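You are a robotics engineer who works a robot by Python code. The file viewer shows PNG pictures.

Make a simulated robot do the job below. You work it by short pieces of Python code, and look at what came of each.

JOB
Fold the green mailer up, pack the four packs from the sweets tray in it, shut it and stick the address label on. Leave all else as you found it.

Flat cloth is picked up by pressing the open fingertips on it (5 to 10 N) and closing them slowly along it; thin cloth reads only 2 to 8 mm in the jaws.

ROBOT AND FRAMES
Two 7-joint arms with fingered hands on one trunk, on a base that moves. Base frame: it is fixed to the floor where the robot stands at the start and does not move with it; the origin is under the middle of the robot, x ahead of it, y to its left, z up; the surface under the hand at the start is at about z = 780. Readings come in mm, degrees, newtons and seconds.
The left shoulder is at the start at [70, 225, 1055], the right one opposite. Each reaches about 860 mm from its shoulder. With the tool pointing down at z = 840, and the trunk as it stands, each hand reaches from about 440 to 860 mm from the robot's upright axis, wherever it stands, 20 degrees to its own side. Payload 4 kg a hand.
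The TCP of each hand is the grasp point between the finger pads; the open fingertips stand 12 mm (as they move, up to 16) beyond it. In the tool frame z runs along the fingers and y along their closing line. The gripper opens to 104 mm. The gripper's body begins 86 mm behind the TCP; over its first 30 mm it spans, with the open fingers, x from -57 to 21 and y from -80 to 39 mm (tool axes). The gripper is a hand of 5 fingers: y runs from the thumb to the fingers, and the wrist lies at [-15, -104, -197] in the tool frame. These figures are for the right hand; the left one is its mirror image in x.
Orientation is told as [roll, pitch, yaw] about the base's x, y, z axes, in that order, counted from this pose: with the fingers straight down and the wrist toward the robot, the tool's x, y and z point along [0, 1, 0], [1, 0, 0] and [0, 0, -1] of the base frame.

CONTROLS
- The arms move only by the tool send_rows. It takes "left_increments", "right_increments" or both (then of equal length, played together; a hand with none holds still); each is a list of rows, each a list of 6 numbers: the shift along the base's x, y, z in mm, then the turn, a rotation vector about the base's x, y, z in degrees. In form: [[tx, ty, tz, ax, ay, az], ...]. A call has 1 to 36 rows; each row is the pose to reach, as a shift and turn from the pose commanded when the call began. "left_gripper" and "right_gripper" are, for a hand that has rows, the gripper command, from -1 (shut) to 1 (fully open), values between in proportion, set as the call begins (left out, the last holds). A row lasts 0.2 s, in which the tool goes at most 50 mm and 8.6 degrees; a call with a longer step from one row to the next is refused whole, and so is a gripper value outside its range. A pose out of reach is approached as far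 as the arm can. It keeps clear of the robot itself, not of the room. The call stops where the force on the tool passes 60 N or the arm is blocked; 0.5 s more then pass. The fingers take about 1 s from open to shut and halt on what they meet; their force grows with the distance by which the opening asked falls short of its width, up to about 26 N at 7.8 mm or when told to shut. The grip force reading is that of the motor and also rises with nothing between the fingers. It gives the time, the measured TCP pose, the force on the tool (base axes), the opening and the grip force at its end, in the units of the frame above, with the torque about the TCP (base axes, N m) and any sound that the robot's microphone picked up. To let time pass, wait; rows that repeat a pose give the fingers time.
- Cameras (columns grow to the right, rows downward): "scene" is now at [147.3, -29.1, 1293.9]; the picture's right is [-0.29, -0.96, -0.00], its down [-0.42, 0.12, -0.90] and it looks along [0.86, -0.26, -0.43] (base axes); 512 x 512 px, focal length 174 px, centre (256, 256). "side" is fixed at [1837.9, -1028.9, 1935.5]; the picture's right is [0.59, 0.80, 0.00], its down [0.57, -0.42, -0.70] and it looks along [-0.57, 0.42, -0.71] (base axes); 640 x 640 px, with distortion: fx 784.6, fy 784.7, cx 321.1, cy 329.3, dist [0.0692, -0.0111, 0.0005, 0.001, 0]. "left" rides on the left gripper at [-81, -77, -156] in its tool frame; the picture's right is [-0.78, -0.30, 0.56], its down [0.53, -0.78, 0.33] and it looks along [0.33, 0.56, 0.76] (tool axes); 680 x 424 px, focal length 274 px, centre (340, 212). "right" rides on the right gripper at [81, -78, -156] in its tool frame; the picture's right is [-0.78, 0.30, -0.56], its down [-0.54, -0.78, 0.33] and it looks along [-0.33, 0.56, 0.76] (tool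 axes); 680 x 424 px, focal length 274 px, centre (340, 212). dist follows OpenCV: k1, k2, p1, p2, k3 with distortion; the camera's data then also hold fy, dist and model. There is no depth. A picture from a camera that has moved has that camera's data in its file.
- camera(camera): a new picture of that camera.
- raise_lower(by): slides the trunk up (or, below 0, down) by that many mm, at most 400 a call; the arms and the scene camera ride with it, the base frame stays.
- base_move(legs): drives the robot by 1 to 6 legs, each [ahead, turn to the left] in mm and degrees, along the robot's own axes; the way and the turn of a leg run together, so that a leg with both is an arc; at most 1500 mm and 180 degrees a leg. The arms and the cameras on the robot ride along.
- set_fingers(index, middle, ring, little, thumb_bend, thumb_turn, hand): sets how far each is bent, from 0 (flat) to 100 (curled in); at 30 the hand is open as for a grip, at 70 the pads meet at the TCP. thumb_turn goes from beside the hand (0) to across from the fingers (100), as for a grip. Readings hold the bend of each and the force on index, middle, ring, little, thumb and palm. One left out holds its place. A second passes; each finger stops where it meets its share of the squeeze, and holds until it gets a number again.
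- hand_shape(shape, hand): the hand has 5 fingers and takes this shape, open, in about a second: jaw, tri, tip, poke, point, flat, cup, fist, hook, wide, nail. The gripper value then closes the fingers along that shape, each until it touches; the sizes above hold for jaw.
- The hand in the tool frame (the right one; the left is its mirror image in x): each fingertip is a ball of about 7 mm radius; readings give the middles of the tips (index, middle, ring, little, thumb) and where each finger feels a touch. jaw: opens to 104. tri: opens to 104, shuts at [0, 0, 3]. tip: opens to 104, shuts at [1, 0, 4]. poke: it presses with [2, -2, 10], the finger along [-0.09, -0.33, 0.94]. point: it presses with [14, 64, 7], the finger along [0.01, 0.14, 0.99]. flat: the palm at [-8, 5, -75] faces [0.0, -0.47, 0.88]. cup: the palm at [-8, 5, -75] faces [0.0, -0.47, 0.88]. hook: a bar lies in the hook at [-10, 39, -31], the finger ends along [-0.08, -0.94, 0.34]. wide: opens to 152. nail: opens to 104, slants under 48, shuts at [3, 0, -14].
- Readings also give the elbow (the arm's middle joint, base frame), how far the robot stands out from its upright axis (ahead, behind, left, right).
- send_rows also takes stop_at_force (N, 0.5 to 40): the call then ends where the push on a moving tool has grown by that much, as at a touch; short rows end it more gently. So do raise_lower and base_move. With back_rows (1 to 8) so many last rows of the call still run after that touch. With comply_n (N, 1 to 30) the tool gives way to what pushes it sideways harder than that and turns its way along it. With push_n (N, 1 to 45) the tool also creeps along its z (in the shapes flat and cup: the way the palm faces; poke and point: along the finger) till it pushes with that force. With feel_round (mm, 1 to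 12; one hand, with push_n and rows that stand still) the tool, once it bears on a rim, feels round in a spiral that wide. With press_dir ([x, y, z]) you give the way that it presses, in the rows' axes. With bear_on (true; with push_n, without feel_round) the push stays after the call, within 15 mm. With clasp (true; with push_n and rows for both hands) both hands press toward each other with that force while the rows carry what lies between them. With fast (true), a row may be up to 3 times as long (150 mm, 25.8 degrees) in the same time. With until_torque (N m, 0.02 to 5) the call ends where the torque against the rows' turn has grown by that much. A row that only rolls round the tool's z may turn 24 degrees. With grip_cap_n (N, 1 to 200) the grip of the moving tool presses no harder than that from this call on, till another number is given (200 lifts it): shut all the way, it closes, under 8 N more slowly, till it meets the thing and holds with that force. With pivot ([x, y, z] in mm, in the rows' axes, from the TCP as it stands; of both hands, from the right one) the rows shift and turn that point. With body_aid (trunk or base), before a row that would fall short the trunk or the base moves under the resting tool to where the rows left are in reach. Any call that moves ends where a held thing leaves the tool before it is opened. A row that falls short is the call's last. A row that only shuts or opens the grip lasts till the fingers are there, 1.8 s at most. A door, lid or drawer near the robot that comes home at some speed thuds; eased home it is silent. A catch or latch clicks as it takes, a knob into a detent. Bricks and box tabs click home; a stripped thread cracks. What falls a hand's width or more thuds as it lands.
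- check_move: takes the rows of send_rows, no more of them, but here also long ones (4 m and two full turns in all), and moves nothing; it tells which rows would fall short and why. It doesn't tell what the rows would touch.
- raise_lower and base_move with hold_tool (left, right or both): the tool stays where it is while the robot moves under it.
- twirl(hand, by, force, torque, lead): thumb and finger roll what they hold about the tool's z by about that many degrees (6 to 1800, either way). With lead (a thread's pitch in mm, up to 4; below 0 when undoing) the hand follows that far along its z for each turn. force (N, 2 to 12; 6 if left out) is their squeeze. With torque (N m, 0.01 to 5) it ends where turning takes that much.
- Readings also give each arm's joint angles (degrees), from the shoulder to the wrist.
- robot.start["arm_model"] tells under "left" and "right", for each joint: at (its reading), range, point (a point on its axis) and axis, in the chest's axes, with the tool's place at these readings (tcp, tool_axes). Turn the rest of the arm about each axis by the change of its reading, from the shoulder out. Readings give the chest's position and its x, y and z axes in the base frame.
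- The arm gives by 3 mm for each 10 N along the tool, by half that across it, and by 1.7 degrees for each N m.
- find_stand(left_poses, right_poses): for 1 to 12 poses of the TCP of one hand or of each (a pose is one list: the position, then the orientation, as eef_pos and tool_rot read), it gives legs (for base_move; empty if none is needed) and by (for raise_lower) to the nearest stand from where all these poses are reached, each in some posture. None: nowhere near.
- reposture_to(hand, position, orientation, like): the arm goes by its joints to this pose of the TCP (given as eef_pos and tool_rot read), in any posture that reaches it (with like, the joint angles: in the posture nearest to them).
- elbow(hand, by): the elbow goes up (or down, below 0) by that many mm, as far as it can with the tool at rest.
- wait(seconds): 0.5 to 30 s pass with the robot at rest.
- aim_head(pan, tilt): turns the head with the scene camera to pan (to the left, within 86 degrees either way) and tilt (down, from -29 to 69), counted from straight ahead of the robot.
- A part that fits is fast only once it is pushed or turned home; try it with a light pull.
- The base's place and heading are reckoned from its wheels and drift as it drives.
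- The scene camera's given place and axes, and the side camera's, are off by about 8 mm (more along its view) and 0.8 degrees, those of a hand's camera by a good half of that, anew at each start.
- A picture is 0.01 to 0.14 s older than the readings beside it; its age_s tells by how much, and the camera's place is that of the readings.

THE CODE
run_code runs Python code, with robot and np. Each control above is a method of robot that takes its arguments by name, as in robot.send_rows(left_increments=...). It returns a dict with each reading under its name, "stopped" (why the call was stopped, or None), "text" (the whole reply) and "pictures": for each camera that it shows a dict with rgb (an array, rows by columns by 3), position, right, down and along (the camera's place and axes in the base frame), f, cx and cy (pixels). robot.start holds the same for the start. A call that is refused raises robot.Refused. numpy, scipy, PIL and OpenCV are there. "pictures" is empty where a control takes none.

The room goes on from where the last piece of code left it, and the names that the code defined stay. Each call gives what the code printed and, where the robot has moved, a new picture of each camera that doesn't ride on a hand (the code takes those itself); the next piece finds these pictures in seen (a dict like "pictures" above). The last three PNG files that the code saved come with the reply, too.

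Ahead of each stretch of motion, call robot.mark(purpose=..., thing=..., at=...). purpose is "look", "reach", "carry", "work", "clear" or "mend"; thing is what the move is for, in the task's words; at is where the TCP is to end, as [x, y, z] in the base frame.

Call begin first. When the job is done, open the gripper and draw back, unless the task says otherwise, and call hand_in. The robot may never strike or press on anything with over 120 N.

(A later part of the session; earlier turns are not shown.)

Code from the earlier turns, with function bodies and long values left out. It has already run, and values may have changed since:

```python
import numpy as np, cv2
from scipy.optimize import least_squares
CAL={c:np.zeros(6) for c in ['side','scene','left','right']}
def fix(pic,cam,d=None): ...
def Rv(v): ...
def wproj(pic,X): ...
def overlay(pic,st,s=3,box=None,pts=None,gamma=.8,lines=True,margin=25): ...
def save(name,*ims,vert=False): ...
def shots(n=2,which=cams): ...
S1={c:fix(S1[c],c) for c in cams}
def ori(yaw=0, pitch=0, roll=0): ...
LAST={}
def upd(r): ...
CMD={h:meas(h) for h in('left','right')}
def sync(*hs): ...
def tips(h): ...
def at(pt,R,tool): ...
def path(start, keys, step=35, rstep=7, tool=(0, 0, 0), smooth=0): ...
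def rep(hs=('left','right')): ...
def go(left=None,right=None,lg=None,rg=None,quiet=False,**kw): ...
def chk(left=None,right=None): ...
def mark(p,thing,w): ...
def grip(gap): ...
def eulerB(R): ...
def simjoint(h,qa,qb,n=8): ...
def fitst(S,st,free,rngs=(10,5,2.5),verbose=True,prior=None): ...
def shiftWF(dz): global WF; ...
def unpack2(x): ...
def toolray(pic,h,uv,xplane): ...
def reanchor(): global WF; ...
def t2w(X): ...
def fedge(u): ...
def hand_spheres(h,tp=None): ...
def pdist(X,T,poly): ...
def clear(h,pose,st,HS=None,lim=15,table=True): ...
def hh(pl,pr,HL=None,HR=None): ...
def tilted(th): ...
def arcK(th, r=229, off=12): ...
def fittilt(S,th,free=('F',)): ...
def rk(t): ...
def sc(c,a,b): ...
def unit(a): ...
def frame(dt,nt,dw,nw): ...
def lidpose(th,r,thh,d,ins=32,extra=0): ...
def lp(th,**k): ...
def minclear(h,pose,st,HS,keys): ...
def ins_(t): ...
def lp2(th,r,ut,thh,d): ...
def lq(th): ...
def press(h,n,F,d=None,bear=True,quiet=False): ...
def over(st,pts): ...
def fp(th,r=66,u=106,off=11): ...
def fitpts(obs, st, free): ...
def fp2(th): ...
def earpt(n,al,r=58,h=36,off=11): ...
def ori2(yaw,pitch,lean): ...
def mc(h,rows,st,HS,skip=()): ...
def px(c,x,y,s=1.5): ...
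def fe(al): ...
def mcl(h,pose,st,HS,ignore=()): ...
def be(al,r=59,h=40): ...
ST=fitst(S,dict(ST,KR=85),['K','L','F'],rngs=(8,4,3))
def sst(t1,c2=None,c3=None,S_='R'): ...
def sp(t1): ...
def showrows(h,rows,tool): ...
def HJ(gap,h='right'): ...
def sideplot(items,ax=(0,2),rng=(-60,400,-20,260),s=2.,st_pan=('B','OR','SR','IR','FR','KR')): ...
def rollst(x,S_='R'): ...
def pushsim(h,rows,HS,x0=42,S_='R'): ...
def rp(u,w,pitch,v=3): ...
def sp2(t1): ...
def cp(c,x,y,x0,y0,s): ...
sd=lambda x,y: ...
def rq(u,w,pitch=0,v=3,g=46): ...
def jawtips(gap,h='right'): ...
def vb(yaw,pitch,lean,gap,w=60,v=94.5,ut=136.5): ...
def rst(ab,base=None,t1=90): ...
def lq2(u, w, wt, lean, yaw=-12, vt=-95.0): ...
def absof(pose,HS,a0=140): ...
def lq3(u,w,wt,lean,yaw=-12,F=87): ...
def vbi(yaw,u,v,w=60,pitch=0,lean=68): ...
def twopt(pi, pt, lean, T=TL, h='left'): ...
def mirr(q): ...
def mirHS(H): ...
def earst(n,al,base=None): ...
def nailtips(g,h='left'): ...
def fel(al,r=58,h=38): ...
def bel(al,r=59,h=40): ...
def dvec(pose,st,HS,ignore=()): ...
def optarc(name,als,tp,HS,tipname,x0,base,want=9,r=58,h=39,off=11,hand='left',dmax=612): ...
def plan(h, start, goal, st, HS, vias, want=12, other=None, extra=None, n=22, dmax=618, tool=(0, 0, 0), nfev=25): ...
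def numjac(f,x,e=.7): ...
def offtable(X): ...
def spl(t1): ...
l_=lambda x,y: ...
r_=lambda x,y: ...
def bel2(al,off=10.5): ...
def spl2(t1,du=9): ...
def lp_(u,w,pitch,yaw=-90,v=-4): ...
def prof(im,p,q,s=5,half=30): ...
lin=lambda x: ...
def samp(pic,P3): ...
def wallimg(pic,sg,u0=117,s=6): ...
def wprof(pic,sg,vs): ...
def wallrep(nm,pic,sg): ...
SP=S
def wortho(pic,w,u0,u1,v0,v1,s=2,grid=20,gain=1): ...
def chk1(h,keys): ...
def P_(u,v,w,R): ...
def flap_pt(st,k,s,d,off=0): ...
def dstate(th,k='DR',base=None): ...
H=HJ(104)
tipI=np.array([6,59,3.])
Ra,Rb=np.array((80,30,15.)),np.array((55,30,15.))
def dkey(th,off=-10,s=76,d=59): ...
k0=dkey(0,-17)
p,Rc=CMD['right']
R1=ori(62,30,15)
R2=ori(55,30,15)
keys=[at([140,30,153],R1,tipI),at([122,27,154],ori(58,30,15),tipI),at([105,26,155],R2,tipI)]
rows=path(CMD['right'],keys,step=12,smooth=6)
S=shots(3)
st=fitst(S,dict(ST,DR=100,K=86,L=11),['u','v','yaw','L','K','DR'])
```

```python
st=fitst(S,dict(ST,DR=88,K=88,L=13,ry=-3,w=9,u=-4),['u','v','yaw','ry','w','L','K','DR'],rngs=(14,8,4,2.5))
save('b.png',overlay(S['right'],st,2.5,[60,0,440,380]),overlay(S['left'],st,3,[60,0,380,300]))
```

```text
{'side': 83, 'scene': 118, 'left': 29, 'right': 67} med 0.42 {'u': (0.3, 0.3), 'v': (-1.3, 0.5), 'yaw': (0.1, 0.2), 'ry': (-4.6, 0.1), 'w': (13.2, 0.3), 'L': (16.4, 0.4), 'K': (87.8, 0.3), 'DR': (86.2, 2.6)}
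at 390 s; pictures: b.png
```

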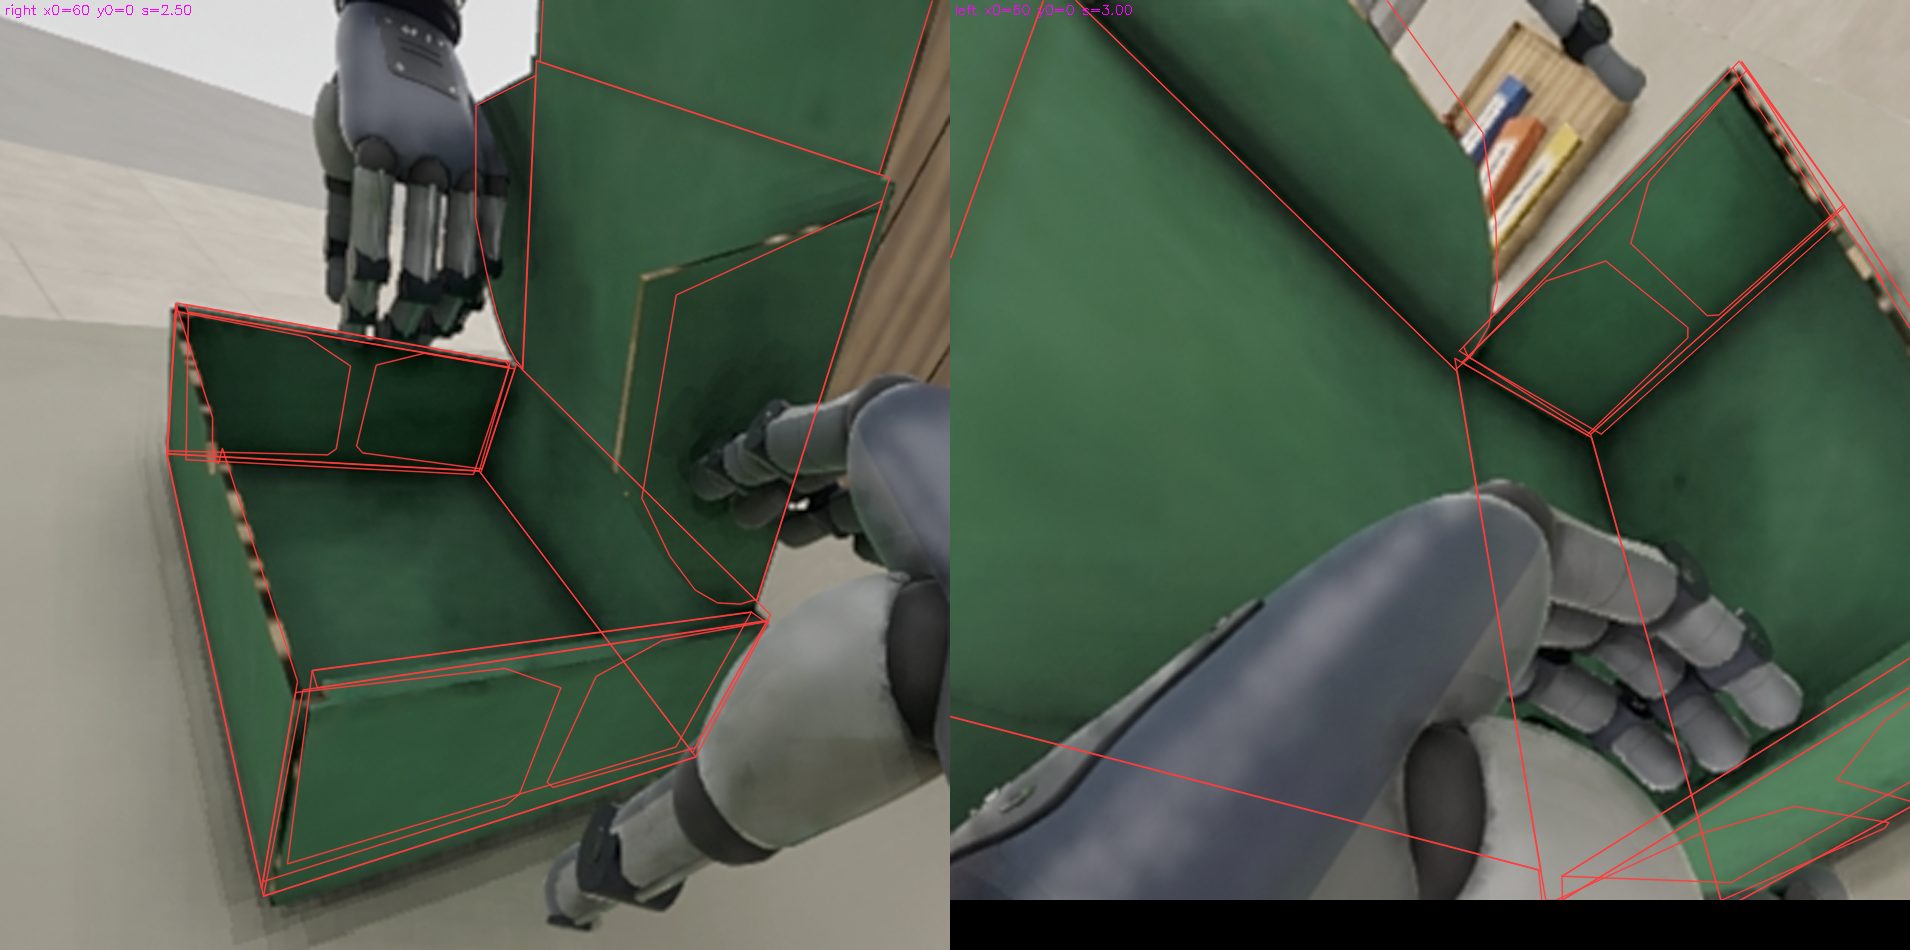

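```python
sync()
p,Rc=CMD['right']
back=path(CMD['right'],[(p+[48,-4,0],Rc)],step=10)
hov=P_(586,148,100,ori(-76,0,15))
rowsR=back+path(back[-1],[P_(270,0,130,ori(40,24,15)),P_(430,70,135,ori(-20,10,15)),hov],step=42,rstep=8,smooth=25)
pl,Rl=CMD['left']
# the left hand's commanded pose lies about 9 mm deeper and 3 mm further out than the measured one
CMD['left']=(pl+[-3,0,-9],Rl)
park=P_(-280,45,190,ori(-82,28,-12))
lrows=path(CMD['left'],[(pl+[-4,0,18],Rl),P_(-225,0,150,ori(-86,15,-5)),park],step=20,smooth=12)
rowsL=[CMD['left']]*5+lrows;rowsL+= [park]*(len(rowsR)-len(rowsL))
print(len(rowsR),len(lrows));chk(left=rowsL,right=rowsR)
st=dict(ST,DR=51,L=12,K=86)
print([mcl('left',q,st,HJ(34,'left'))[0] for q in lrows],[mcl('right',q,st,H)[0] for q in rowsR[4:10]])
```

```text
21 10
check: every row is in reach
left fingertips at the last pose, as now bent (base frame): [[482.0, -307.0, 974.0], [486.0, -290.0, 970.0], [493.0, -275.0, 969.0], [494.0, -258.0, 978.0], [441.0, -290.0, 951.0]]
right fingertips at the last pose, as now bent (base frame): [[1332.0, -615.0, 879.0], [1329.0, -631.0, 873.0], [1326.0, -647.0, 873.0], [1318.0, -666.0, 887.0], [1216.0, -593.0, 879.0]]
[6.1, 10.9, 5.8, 7.4, 9.0, 13.8, 21.2, 31.4, 44.9, 61.2] [-7.7, 30.9, 71.7, 99, 99, 99]
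at 390 s; pictures: scene, side
```

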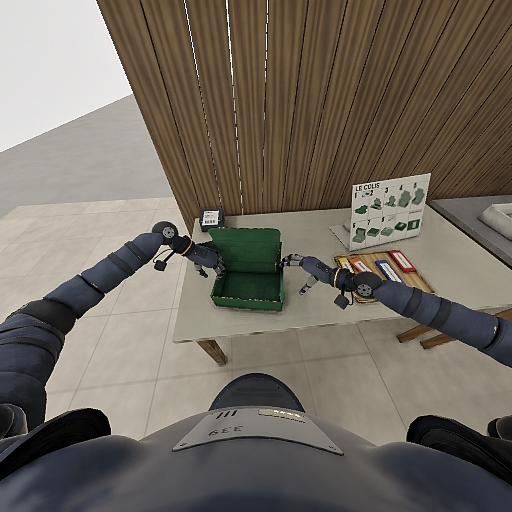

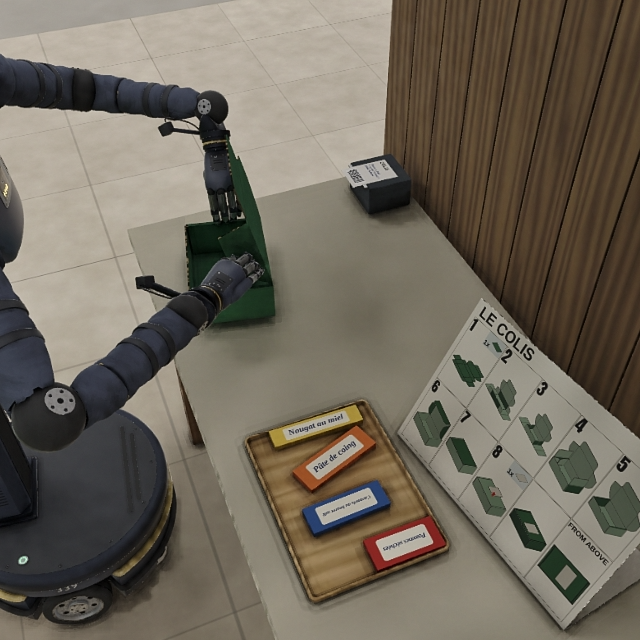

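```python
lrows=path(CMD['left'],[(pl+[-4,-4,18],Rl),P_(-228,-14,150,ori(-86,15,-5)),park],step=20,smooth=12)
rowsL=[CMD['left']]*5+lrows;rowsL+= [park]*(len(rowsR)-len(rowsL))
mark('reach','blue pack in the sweets tray',hov[0])
r=go(left=rowsL,right=rowsR,rg=grip(76),lg=grip(104))
sync()
print(np.array(LAST['right_fingertips']))
S=shots(5);SG=S
ST.update(DR=51,L=11,K=85)
st=fitst({c:S[c] for c in('side','scene','left')},ST,['u','v','yaw','L','K','DR','DL'])
save('a.png',overlay(S['side'],st,600),overlay(S['scene'],st,600),overlay(S['left'],st,2,[240,0,660,330]))
save('b.png',overlay(S['right'],st,2.8,[0,0,680,424],lines=False))
```

```text
t 396.1 stopped: None
  ! left joints allow a turn about the tool's z of: [20.0, -230.0]
  ! right joints allow a turn about the tool's z of: [80.0, -70.0]
  left tcp [-277.8   43.2  184.8] err [ 2.2 -1.8 -5.2] 1.5 F [-0.   0.4 -0.3] gap 98.2 fing [0.0, 0.0, 0.0, 0.0, 0.1, 0.0] q [57, 40, -40, 44, 118, -101, -81]
  right tcp [582.3 148.9  96.8] err [-3.7  0.9 -3.2] 0.3 F [-0.3  0.1  0.8] gap 75.0 fing [0.1, 0.1, 0.0, 0.0, 0.0, 0.0] q [28, 51, -20, 80, 18, -80, 93]
[[  5.7  44.8   4.1]
 [-11.2  45.8   3.5]
 [-27.1  45.6  -0.1]
 [-41.8  42.8 -13.1]
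 [ -0.1 -45.1   3. ]]
{'side': 135, 'scene': 171, 'left': 138} med 0.45 {'u': (-18.5, 0.3), 'v': (0.6, 0.4), 'yaw': (-0.2, 0.2), 'L': (11.1, 0.4), 'K': (89.4, 0.3), 'DR': (48.0, 1.3), 'DL': (2.0, 0.6)}
at 396 s; pictures: scene, side, a.png, b.png
```

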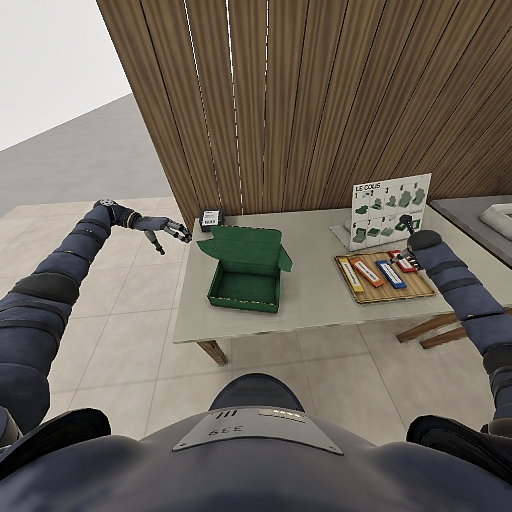

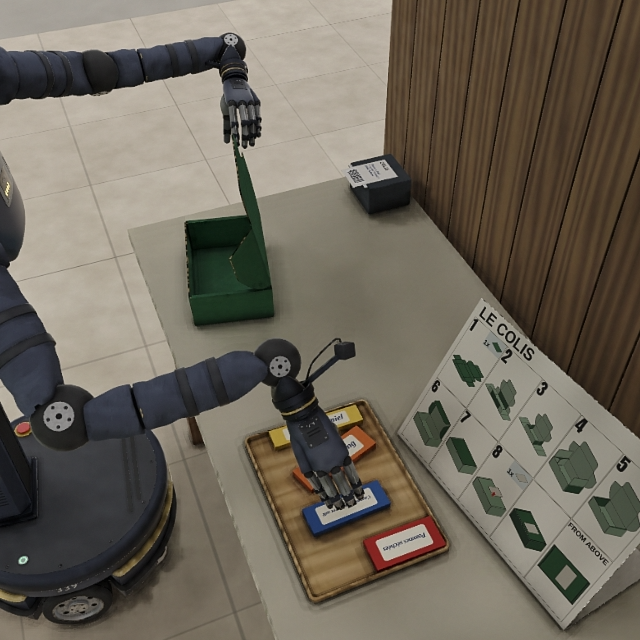

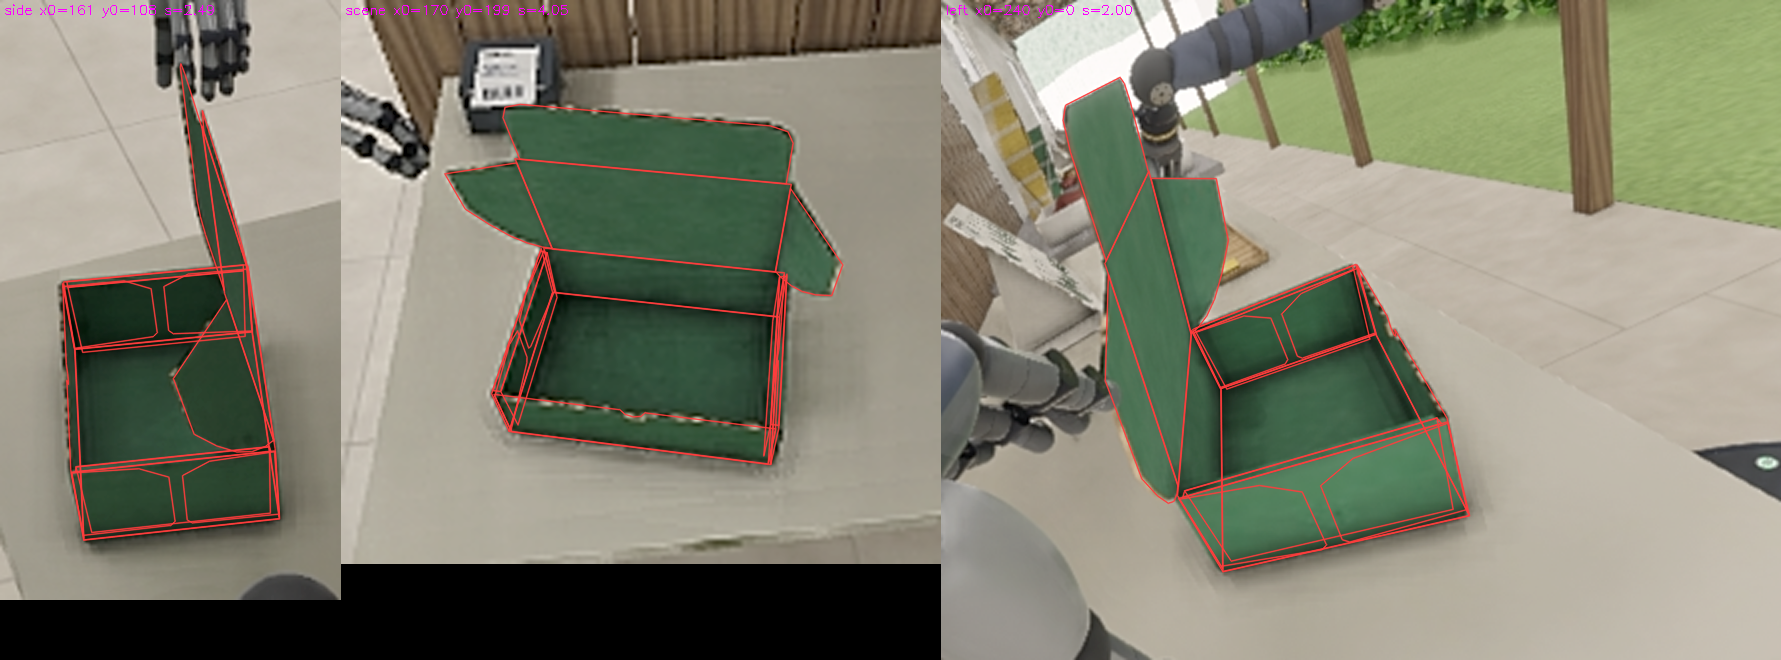

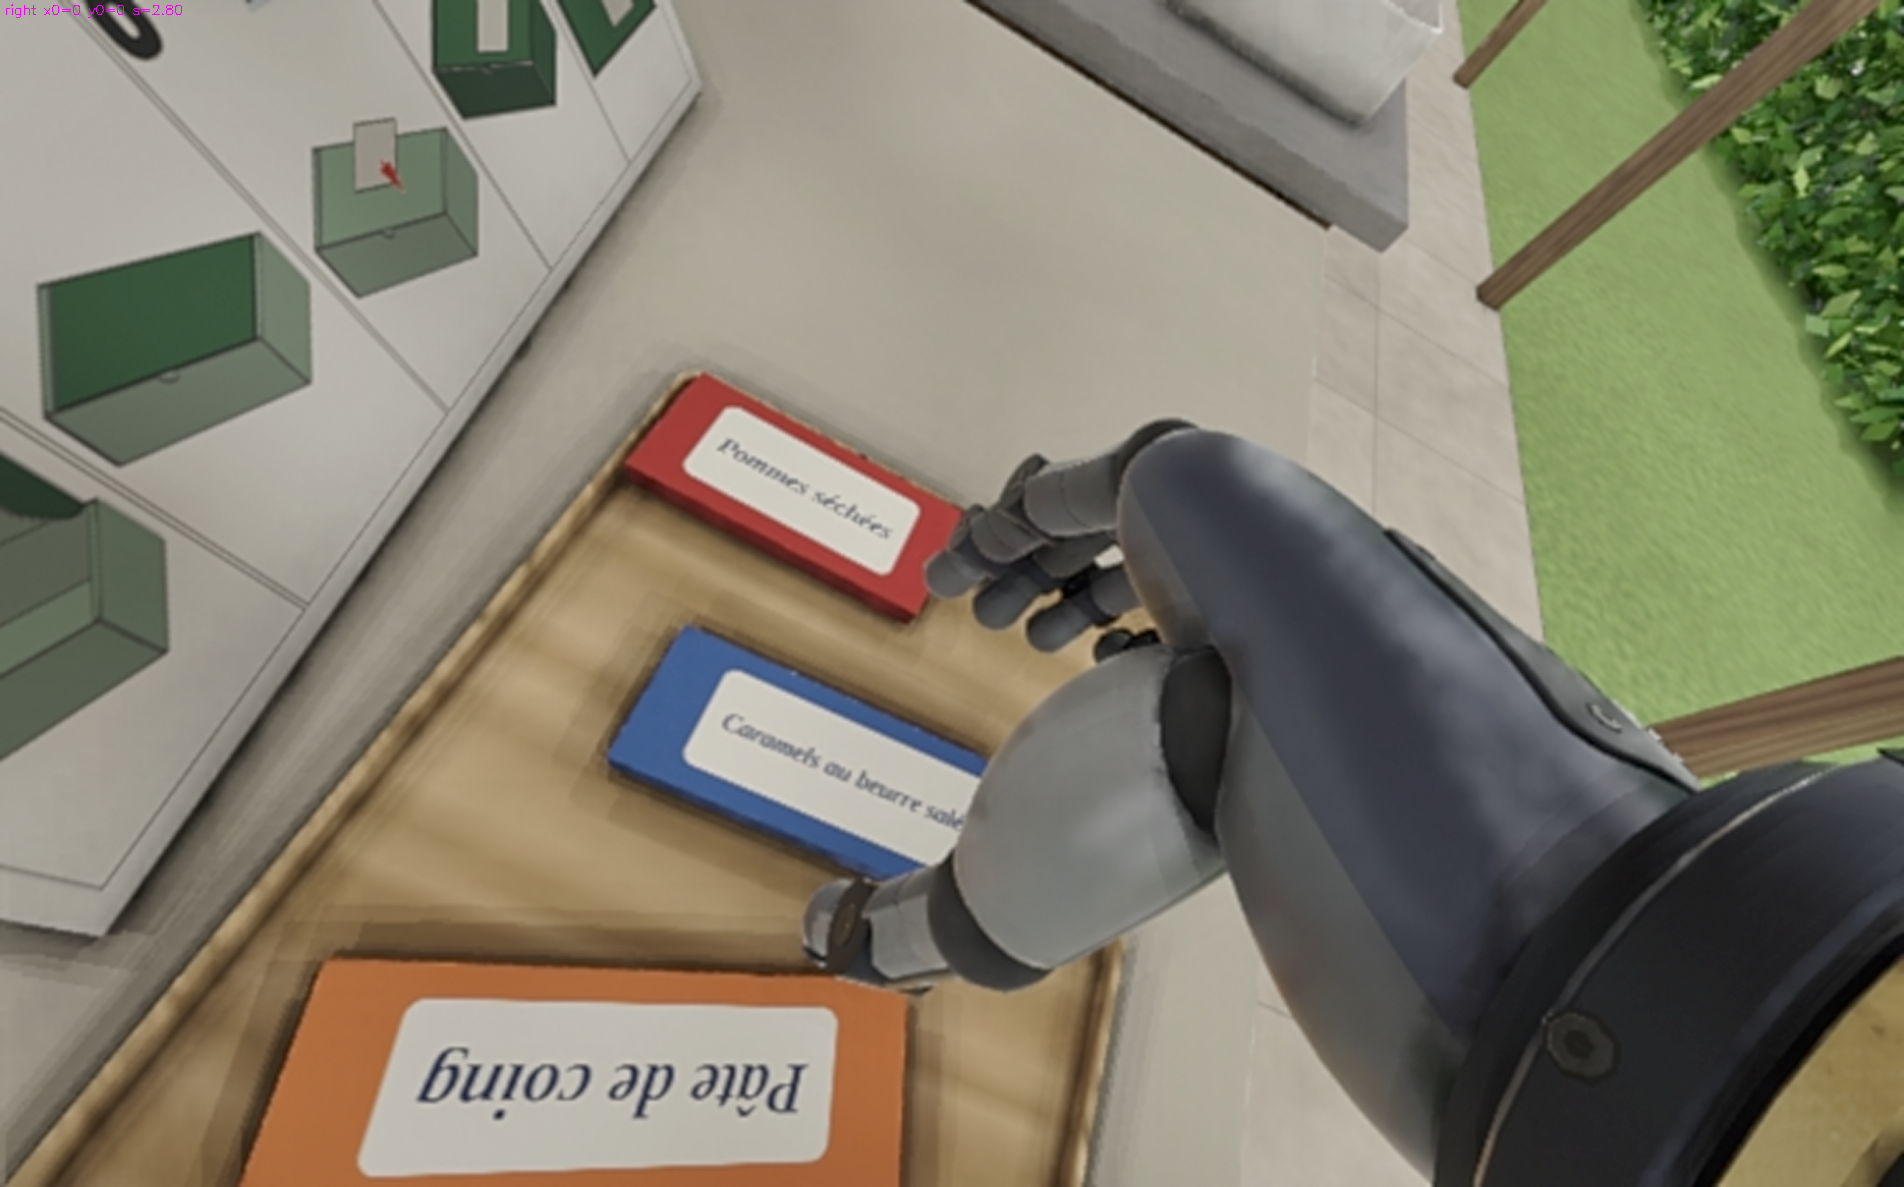

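```python
ST.update(st)
save('a.png',overlay(SG['right'],ST,10,[205,120,365,325],lines=False,gamma=.8)[:2000])
save('b.png',overlay(SG['scene'],ST,14,[325,240,445,310],lines=False,gamma=.8))
save('c.png',overlay(S1['right'],ST,9,[205,175,405,375],lines=False,gamma=.8))
```

```text
at 396 s; pictures: a.png, b.png, c.png
```

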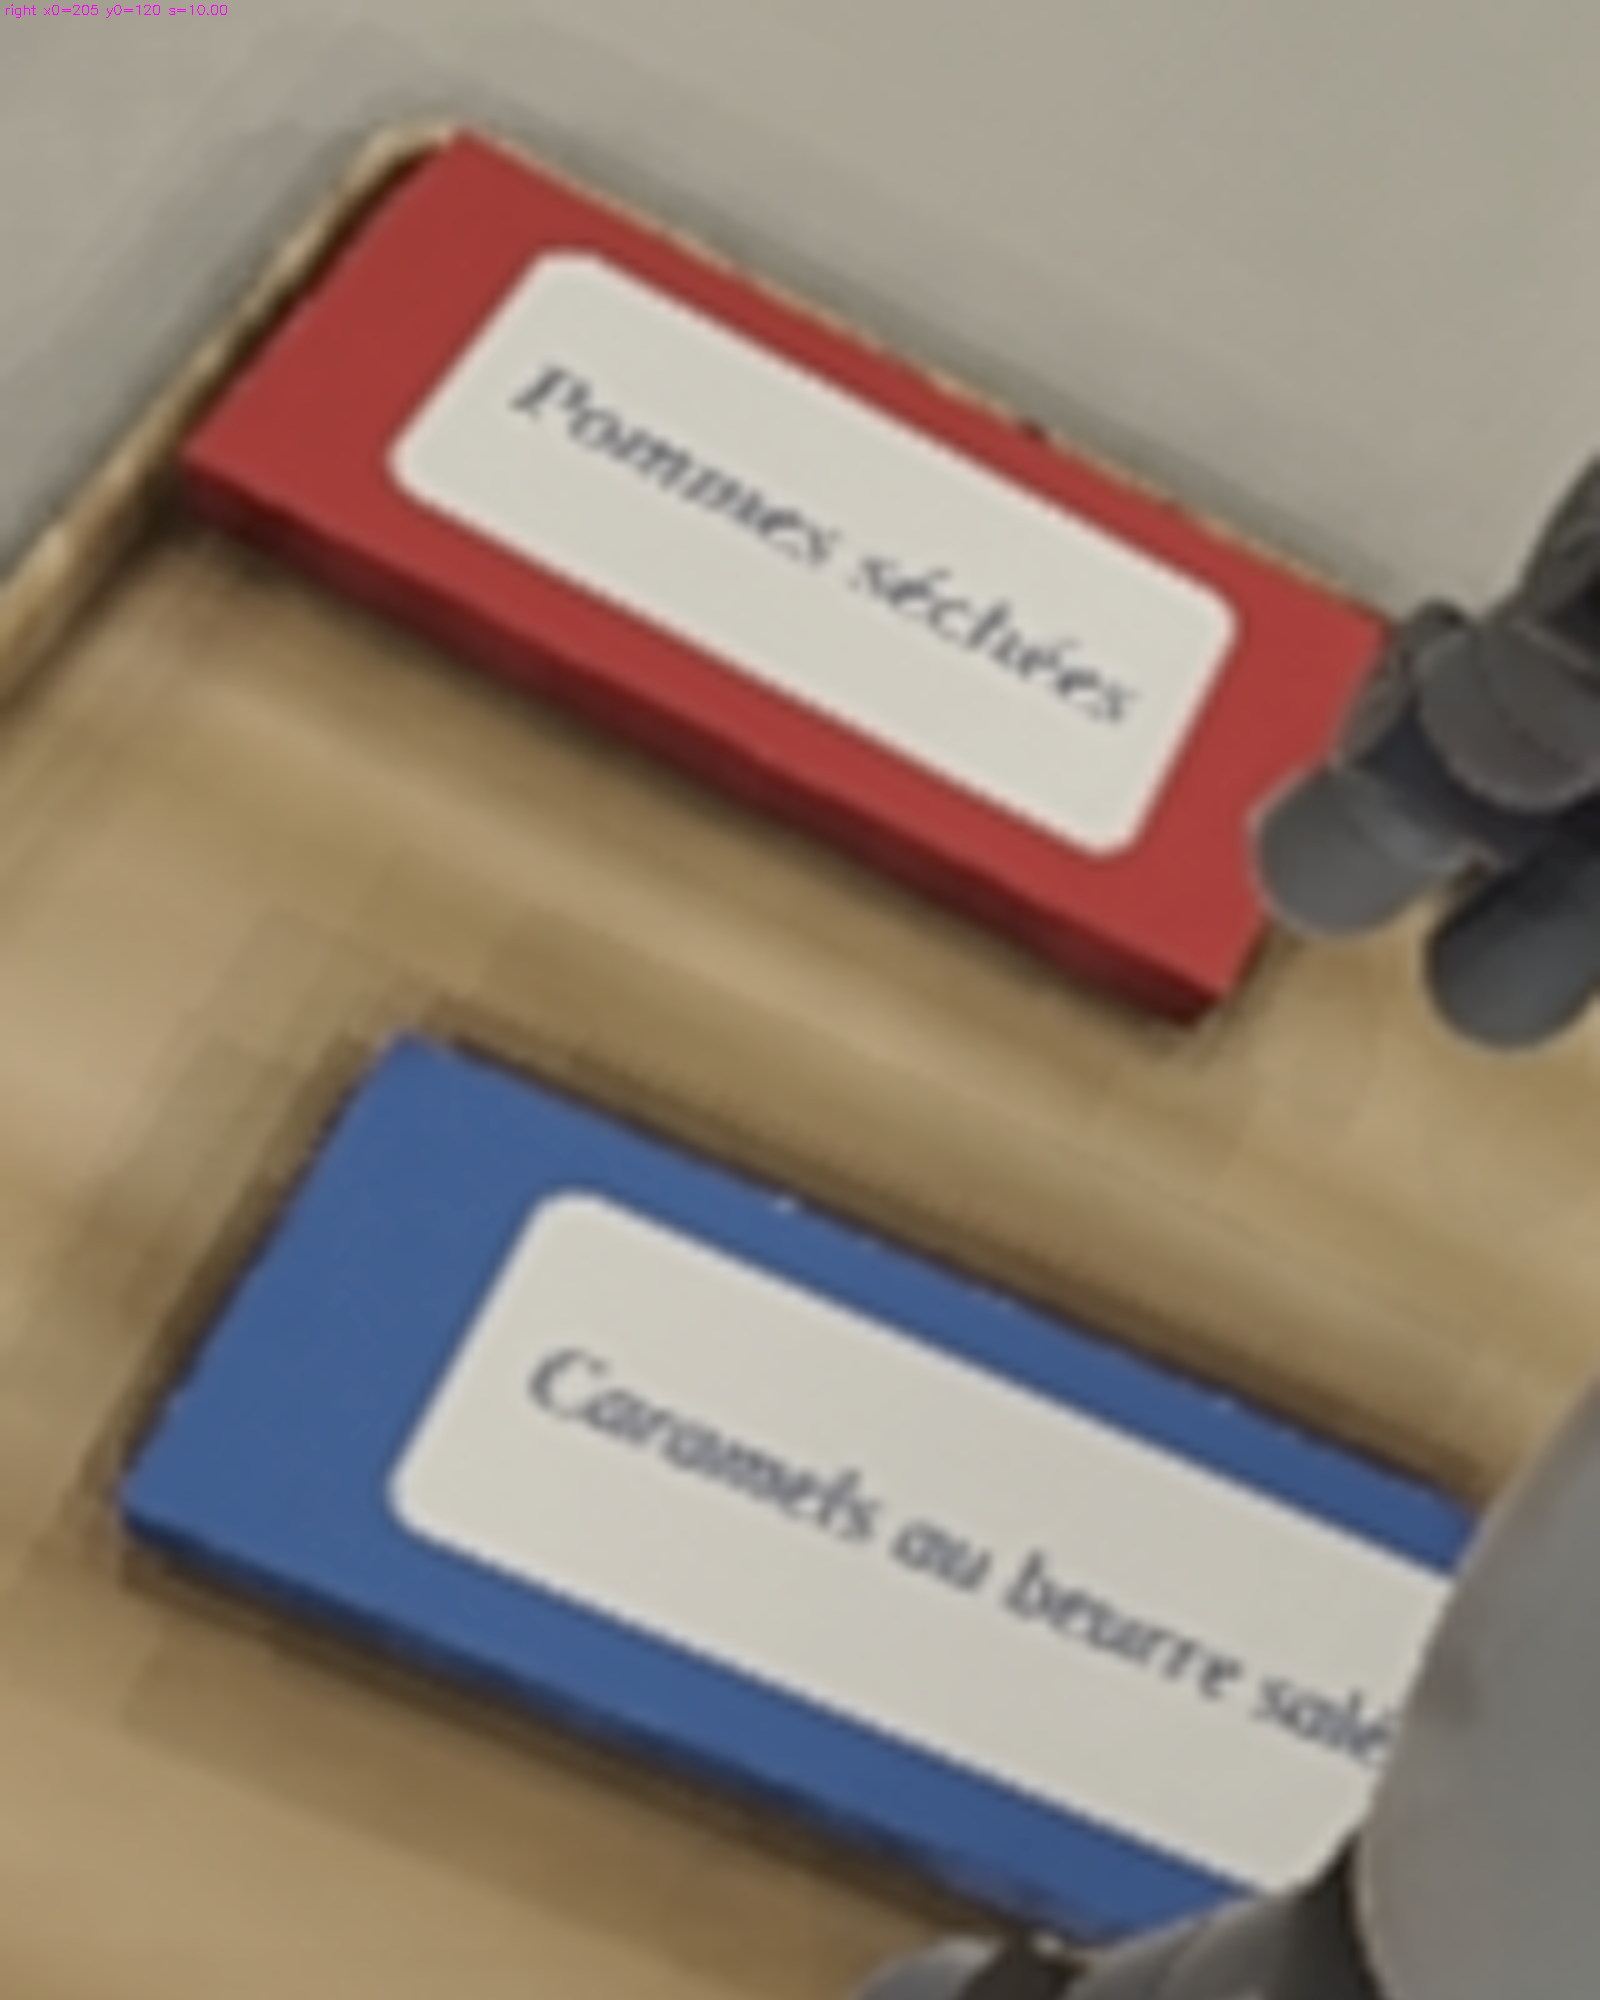

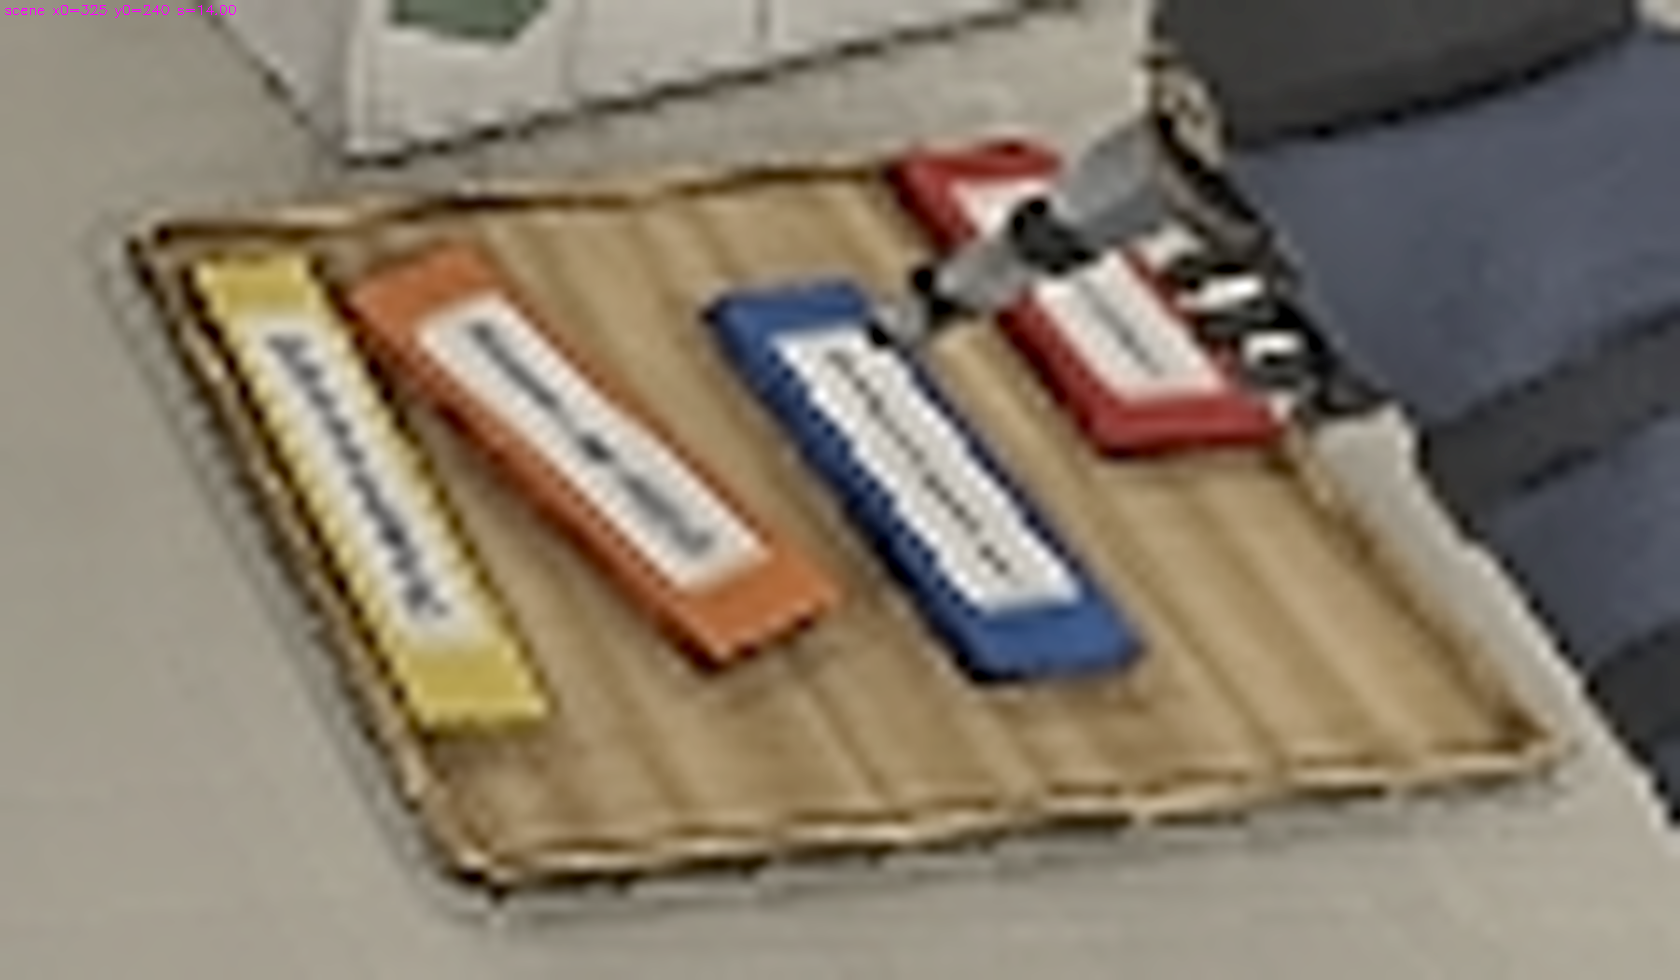

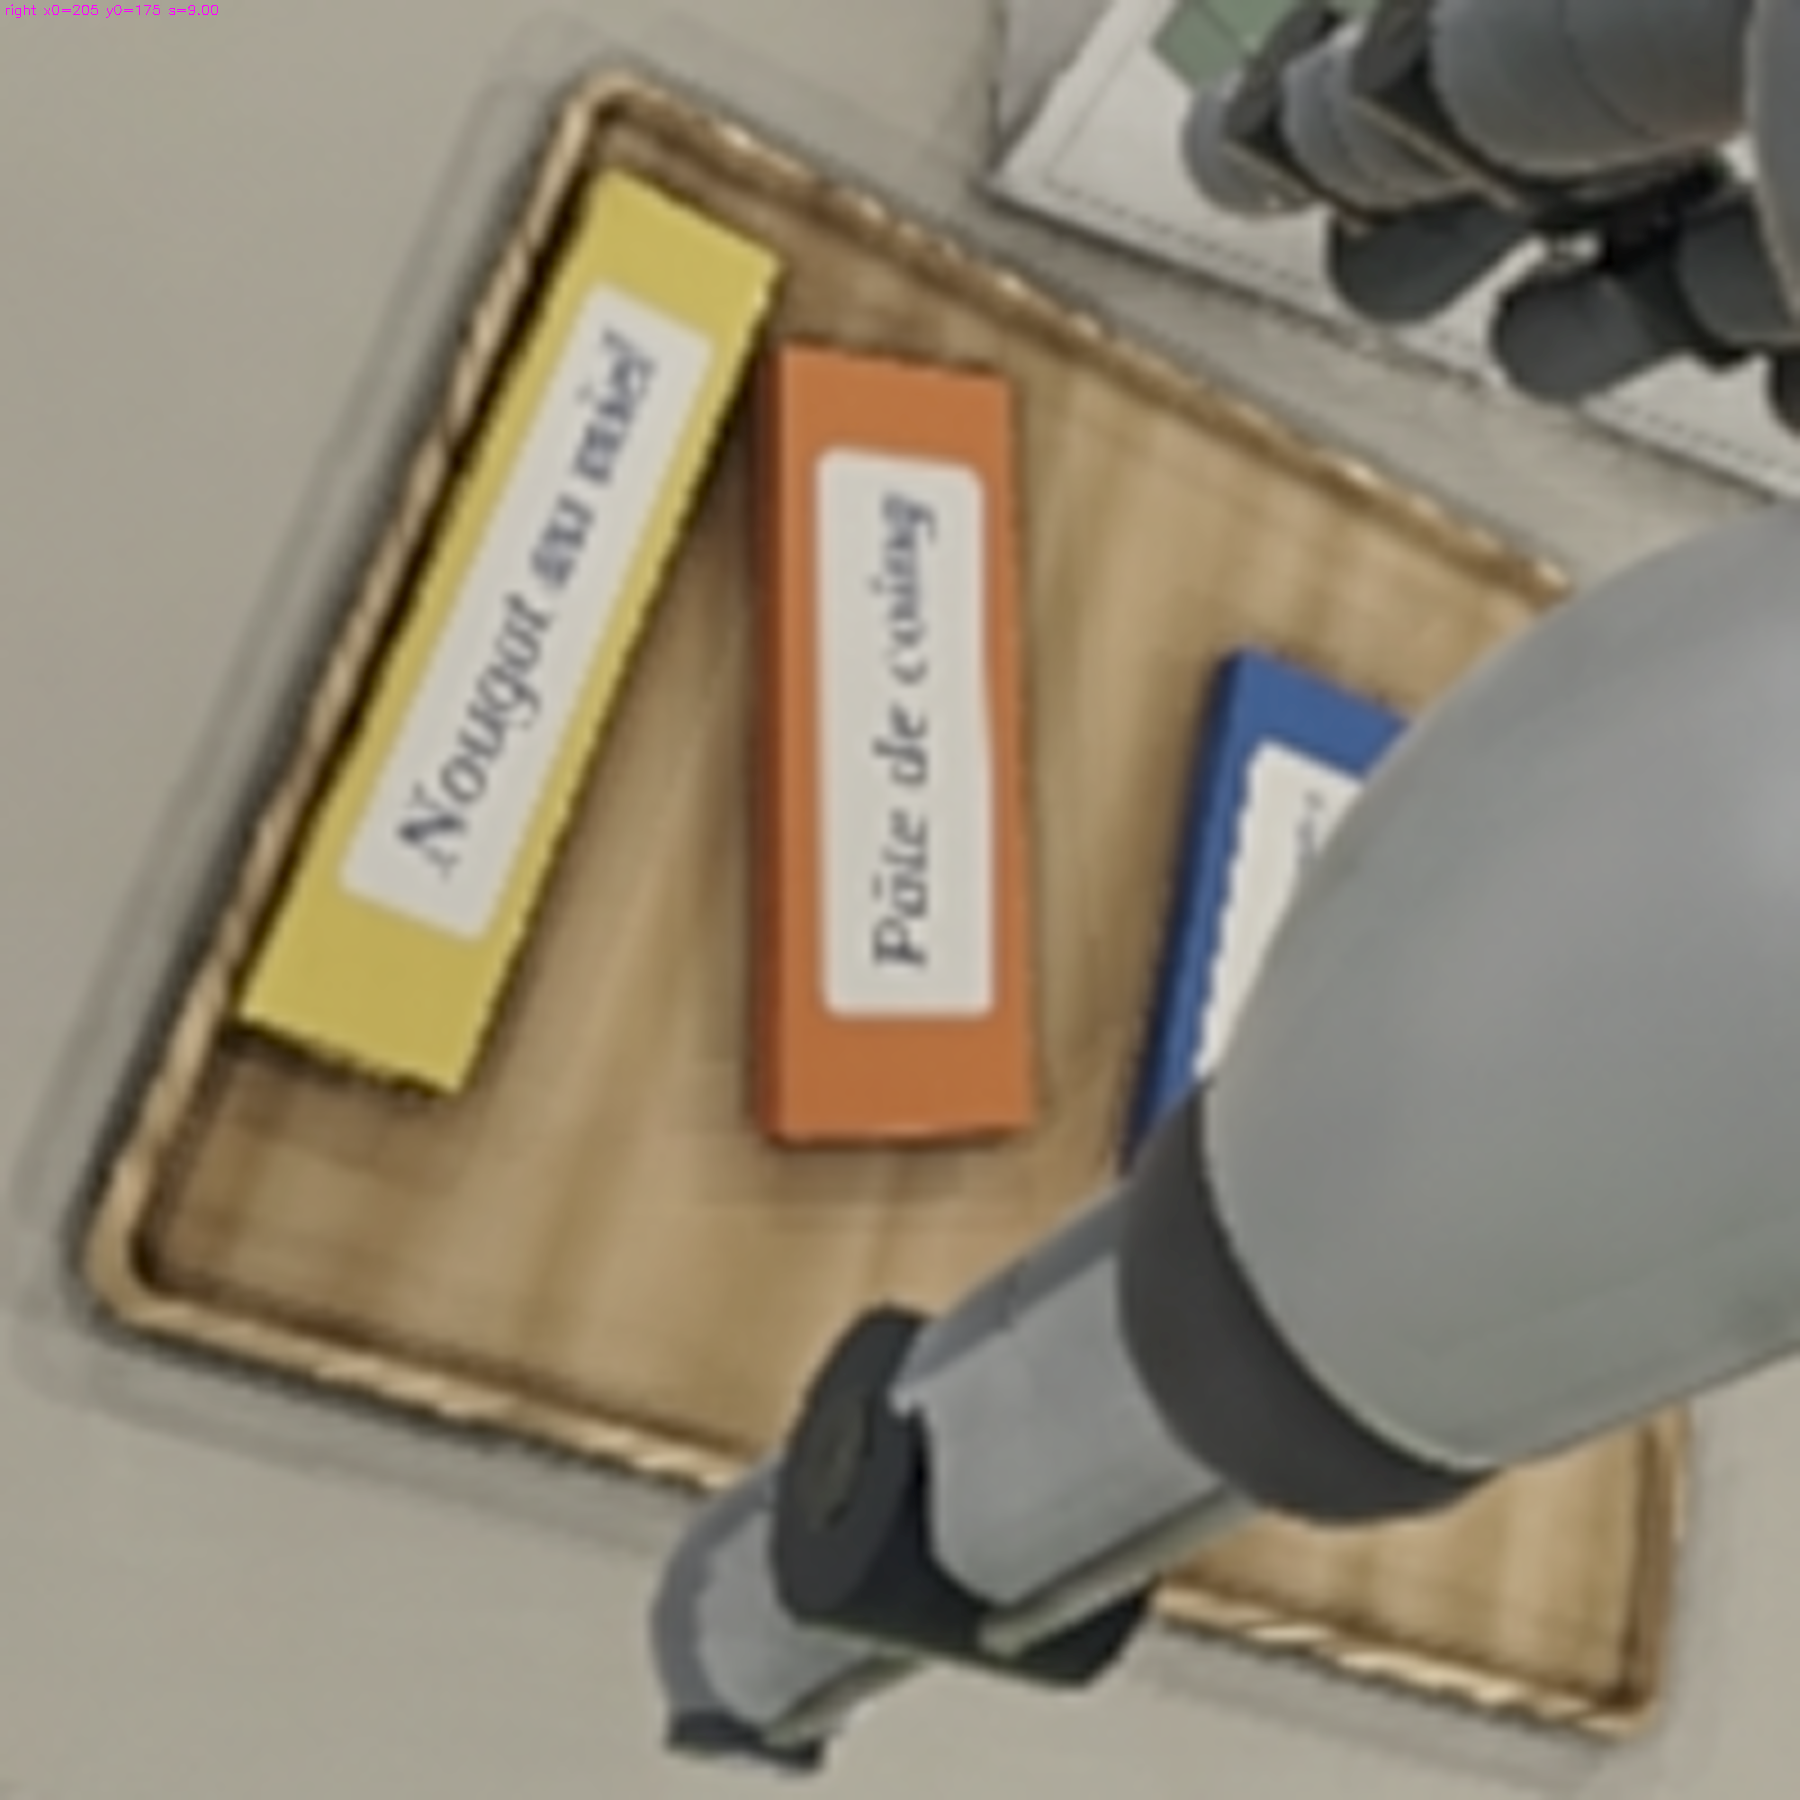

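```python
OB=[]
def add(pic,name,x0,y0,s,L):
    for k,sx,sy,top,x,y in L:OB.append((name,pic,k,sx,sy,top,np.array([x/s+x0,y/s+y0])))
add(SP['side'],'side',235,390,6,[('y',-1,1,1,722,88),('y',1,1,1,768,175),('y',1,-1,1,240,347),('y',-1,-1,1,203,250),('y',1,1,0,765,210),
 ('o',-1,1,1,728,212),('o',1,1,1,845,322),('o',1,-1,1,463,603),('o',-1,-1,1,348,492),('o',1,1,0,843,352),('o',1,-1,0,462,622),
 ('b',-1,1,1,853,538),('b',1,1,1,933,677),('b',1,-1,1,478,862),('b',-1,-1,1,404,720),('b',1,1,0,930,712),('b',1,-1,0,478,885),
 ('r',-1,1,1,1163,752),('r',1,1,1,1268,925),('r',1,-1,1,857,1085),('r',-1,-1,1,772,903)])
add(SG['right'],'hand',205,120,10,[('r',1,1,1,462,125),('r',-1,1,1,180,458),('r',-1,-1,1,1228,997),('r',-1,-1,0,1190,1030),('r',-1,1,0,190,510),('b',1,1,1,405,1025),('b',-1,1,1,118,1505),('b',-1,1,0,128,1540)])
add(SG['right'],'hand',0,0,2.8,[('o',1,1,1,327,960)])
add(S1['right'],'hand1',205,175,9,[('y',-1,1,1,608,165),('y',1,1,1,785,262),('y',1,-1,1,458,1095),('y',-1,-1,1,238,1018),('o',-1,1,1,782,342),('o',1,1,1,1010,378),('o',1,-1,1,1033,1128),('o',-1,-1,1,782,1137),('o',-1,-1,0,762,1140),('b',-1,1,1,1245,645),('b',-1,1,0,1212,675)])
add(SG['scene'],'scene',325,240,14,[('y',-1,1,1,192,262),('y',1,1,1,303,252),('y',1,-1,1,553,712),('y',-1,-1,1,422,722),('o',-1,1,1,355,280),('o',1,1,1,462,240),('o',1,-1,1,848,592),('o',-1,-1,1,728,655),('b',-1,1,1,725,298),('b',1,1,1,850,282),('b',1,-1,1,1148,648),('b',-1,-1,0,978,688),('r',-1,1,1,910,152),('r',1,1,1,1035,138),('r',-1,-1,0,1105,458)])
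PK={'y':[418,124,12,168,38,20],'o':[488,145,32,150,50,19],'b':[588,150,14,137,48,24],'r':[672,235,14,120,55,24]}
def corner(P,sx,sy,w):return np.array([P[0],P[1],0])+Rv([0,0,P[2]])@np.array([sx*P[4]/2,sy*P[3]/2,w])
names=sorted({o[0] for o in OB})
def packfit():
    ks=list(PK);names=sorted({o[0] for o in OB})
    def un(x):return {k:x[6*i:6*i+6] for i,k in enumerate(ks)},x[24],{n:x[25+6*i:31+6*i] for i,n in enumerate(names)}
    def f(x):
        P,fl,D=un(x);res=[];pc={}
        for n,pic,k,sx,sy,top,uv in OB:
            if n not in pc:
                c=pic['cam'];d=np.array(CAL[c]) if n not in('hand1',) else np.array(CAL[c]);pc[n]=fix(pic,c,d+D[n])
            res+=list((wproj(pc[n],corner(P[k],sx,sy,P[k][5] if top else fl))[0]-uv)/.45)
        for n in names:res+=list(D[n]/np.array([1.2]*3+[.25]*3)/{'side':5,'scene':2.5,'hand1':2}.get(n,1))
        res.append((fl-5)/2)
        return np.array(res)
    s=least_squares(f,np.r_[np.concatenate([PK[k] for k in ks]),5,np.zeros(6*len(names))],loss='soft_l1')
    sd=np.sqrt(np.diag(np.linalg.inv(s.jac.T@s.jac)));P,fl,D=un(s.x)
    for i,k in enumerate(ks):print(k,P[k].round(1),sd[6*i:6*i+6].round(1))
    print('floor',round(fl,1),sd[24].round(1),'rms',np.sqrt((s.fun**2).mean()).round(2),{n:D[n].round(1).tolist() for n in names})
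    return P,fl,D
PK,FL,DD=packfit()
```

```text
y [415.7 126.8  12.1 169.9  38.3  19.5] [1.6 1.6 0.4 1.  0.7 2. ]
o [488.6 149.8  32.  149.6  51.1  18.1] [1.6 1.6 0.3 0.9 0.7 1.9]
b [589.  152.6  15.4 139.3  49.8  17.8] [1.8 1.6 0.4 0.9 0.6 1.9]
r [668.5 233.2  13.2 119.5  55.8  16.4] [2.1 1.8 0.4 0.9 0.7 1.8]
floor 6.1 1.8 rms 0.92 {'hand': [-0.0, 0.4, 0.1, -0.1, -0.0, -0.1], 'hand1': [-0.4, -0.1, 0.6, -0.0, 0.0, 0.0], 'scene': [0.5, -0.4, 0.7, -0.1, -0.1, 0.2], 'side': [0.5, 1.2, -9.0, 0.2, -0.0, 0.4]}
at 396 s; pictures: none, as the robot has not moved
```

```python
mark('reach','blue pack in the sweets tray',CMD['right'][0]-[0,0,55])
r=upd(robot.raise_lower(by=-55));sync();rep()
S=shots(6,['right','scene']);SH=S
def packpts(P,fl):return np.array([corner(P,sx,sy,w) for sx in(-1,1) for sy in(-1,1) for w in(P[5],fl)])
pts=np.vstack([packpts(PK[k],FL) for k in PK])
save('a.png',overlay(S['right'],ST,9,[180,105,390,320],lines=False,gamma=.8,pts=pts))
save('b.png',overlay(S['right'],ST,2.5,[0,0,680,424],lines=False,gamma=.8,pts=pts))
```

```text
t 397.4 stopped: None
  left tcp [-278.5   43.5  130.7] err [0. 0. 0.] 0.0 F [-0.2 -0.2  0.2] gap 98.2 fing [0.0, 0.0, 0.0, 0.0, 0.1, 0.0] q [58, 41, -42, 44, 120, -101, -82]
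  right tcp [580.7 149.3  43.2] err [0. 0. 0.] 0.0 F [-0.  -0.1  0.8] gap 75.0 fing [0.0, 0.0, 0.0, 0.0, 0.1, 0.1] q [28, 52, -21, 80, 19, -80, 93]
at 397 s; pictures: scene, side, a.png, b.png
```

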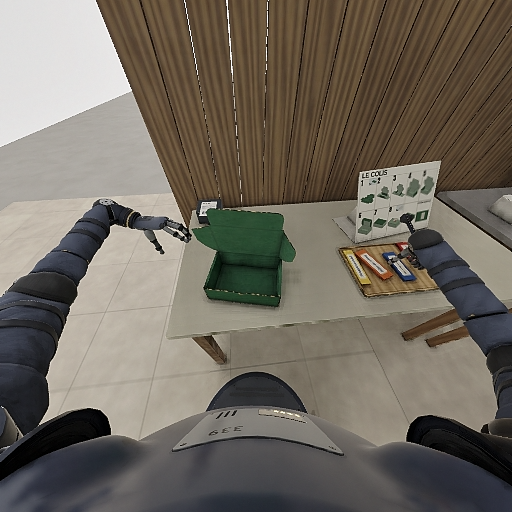

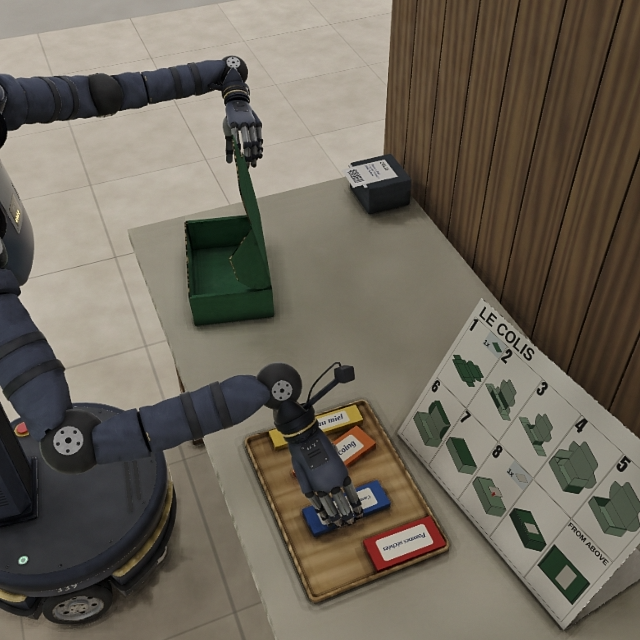

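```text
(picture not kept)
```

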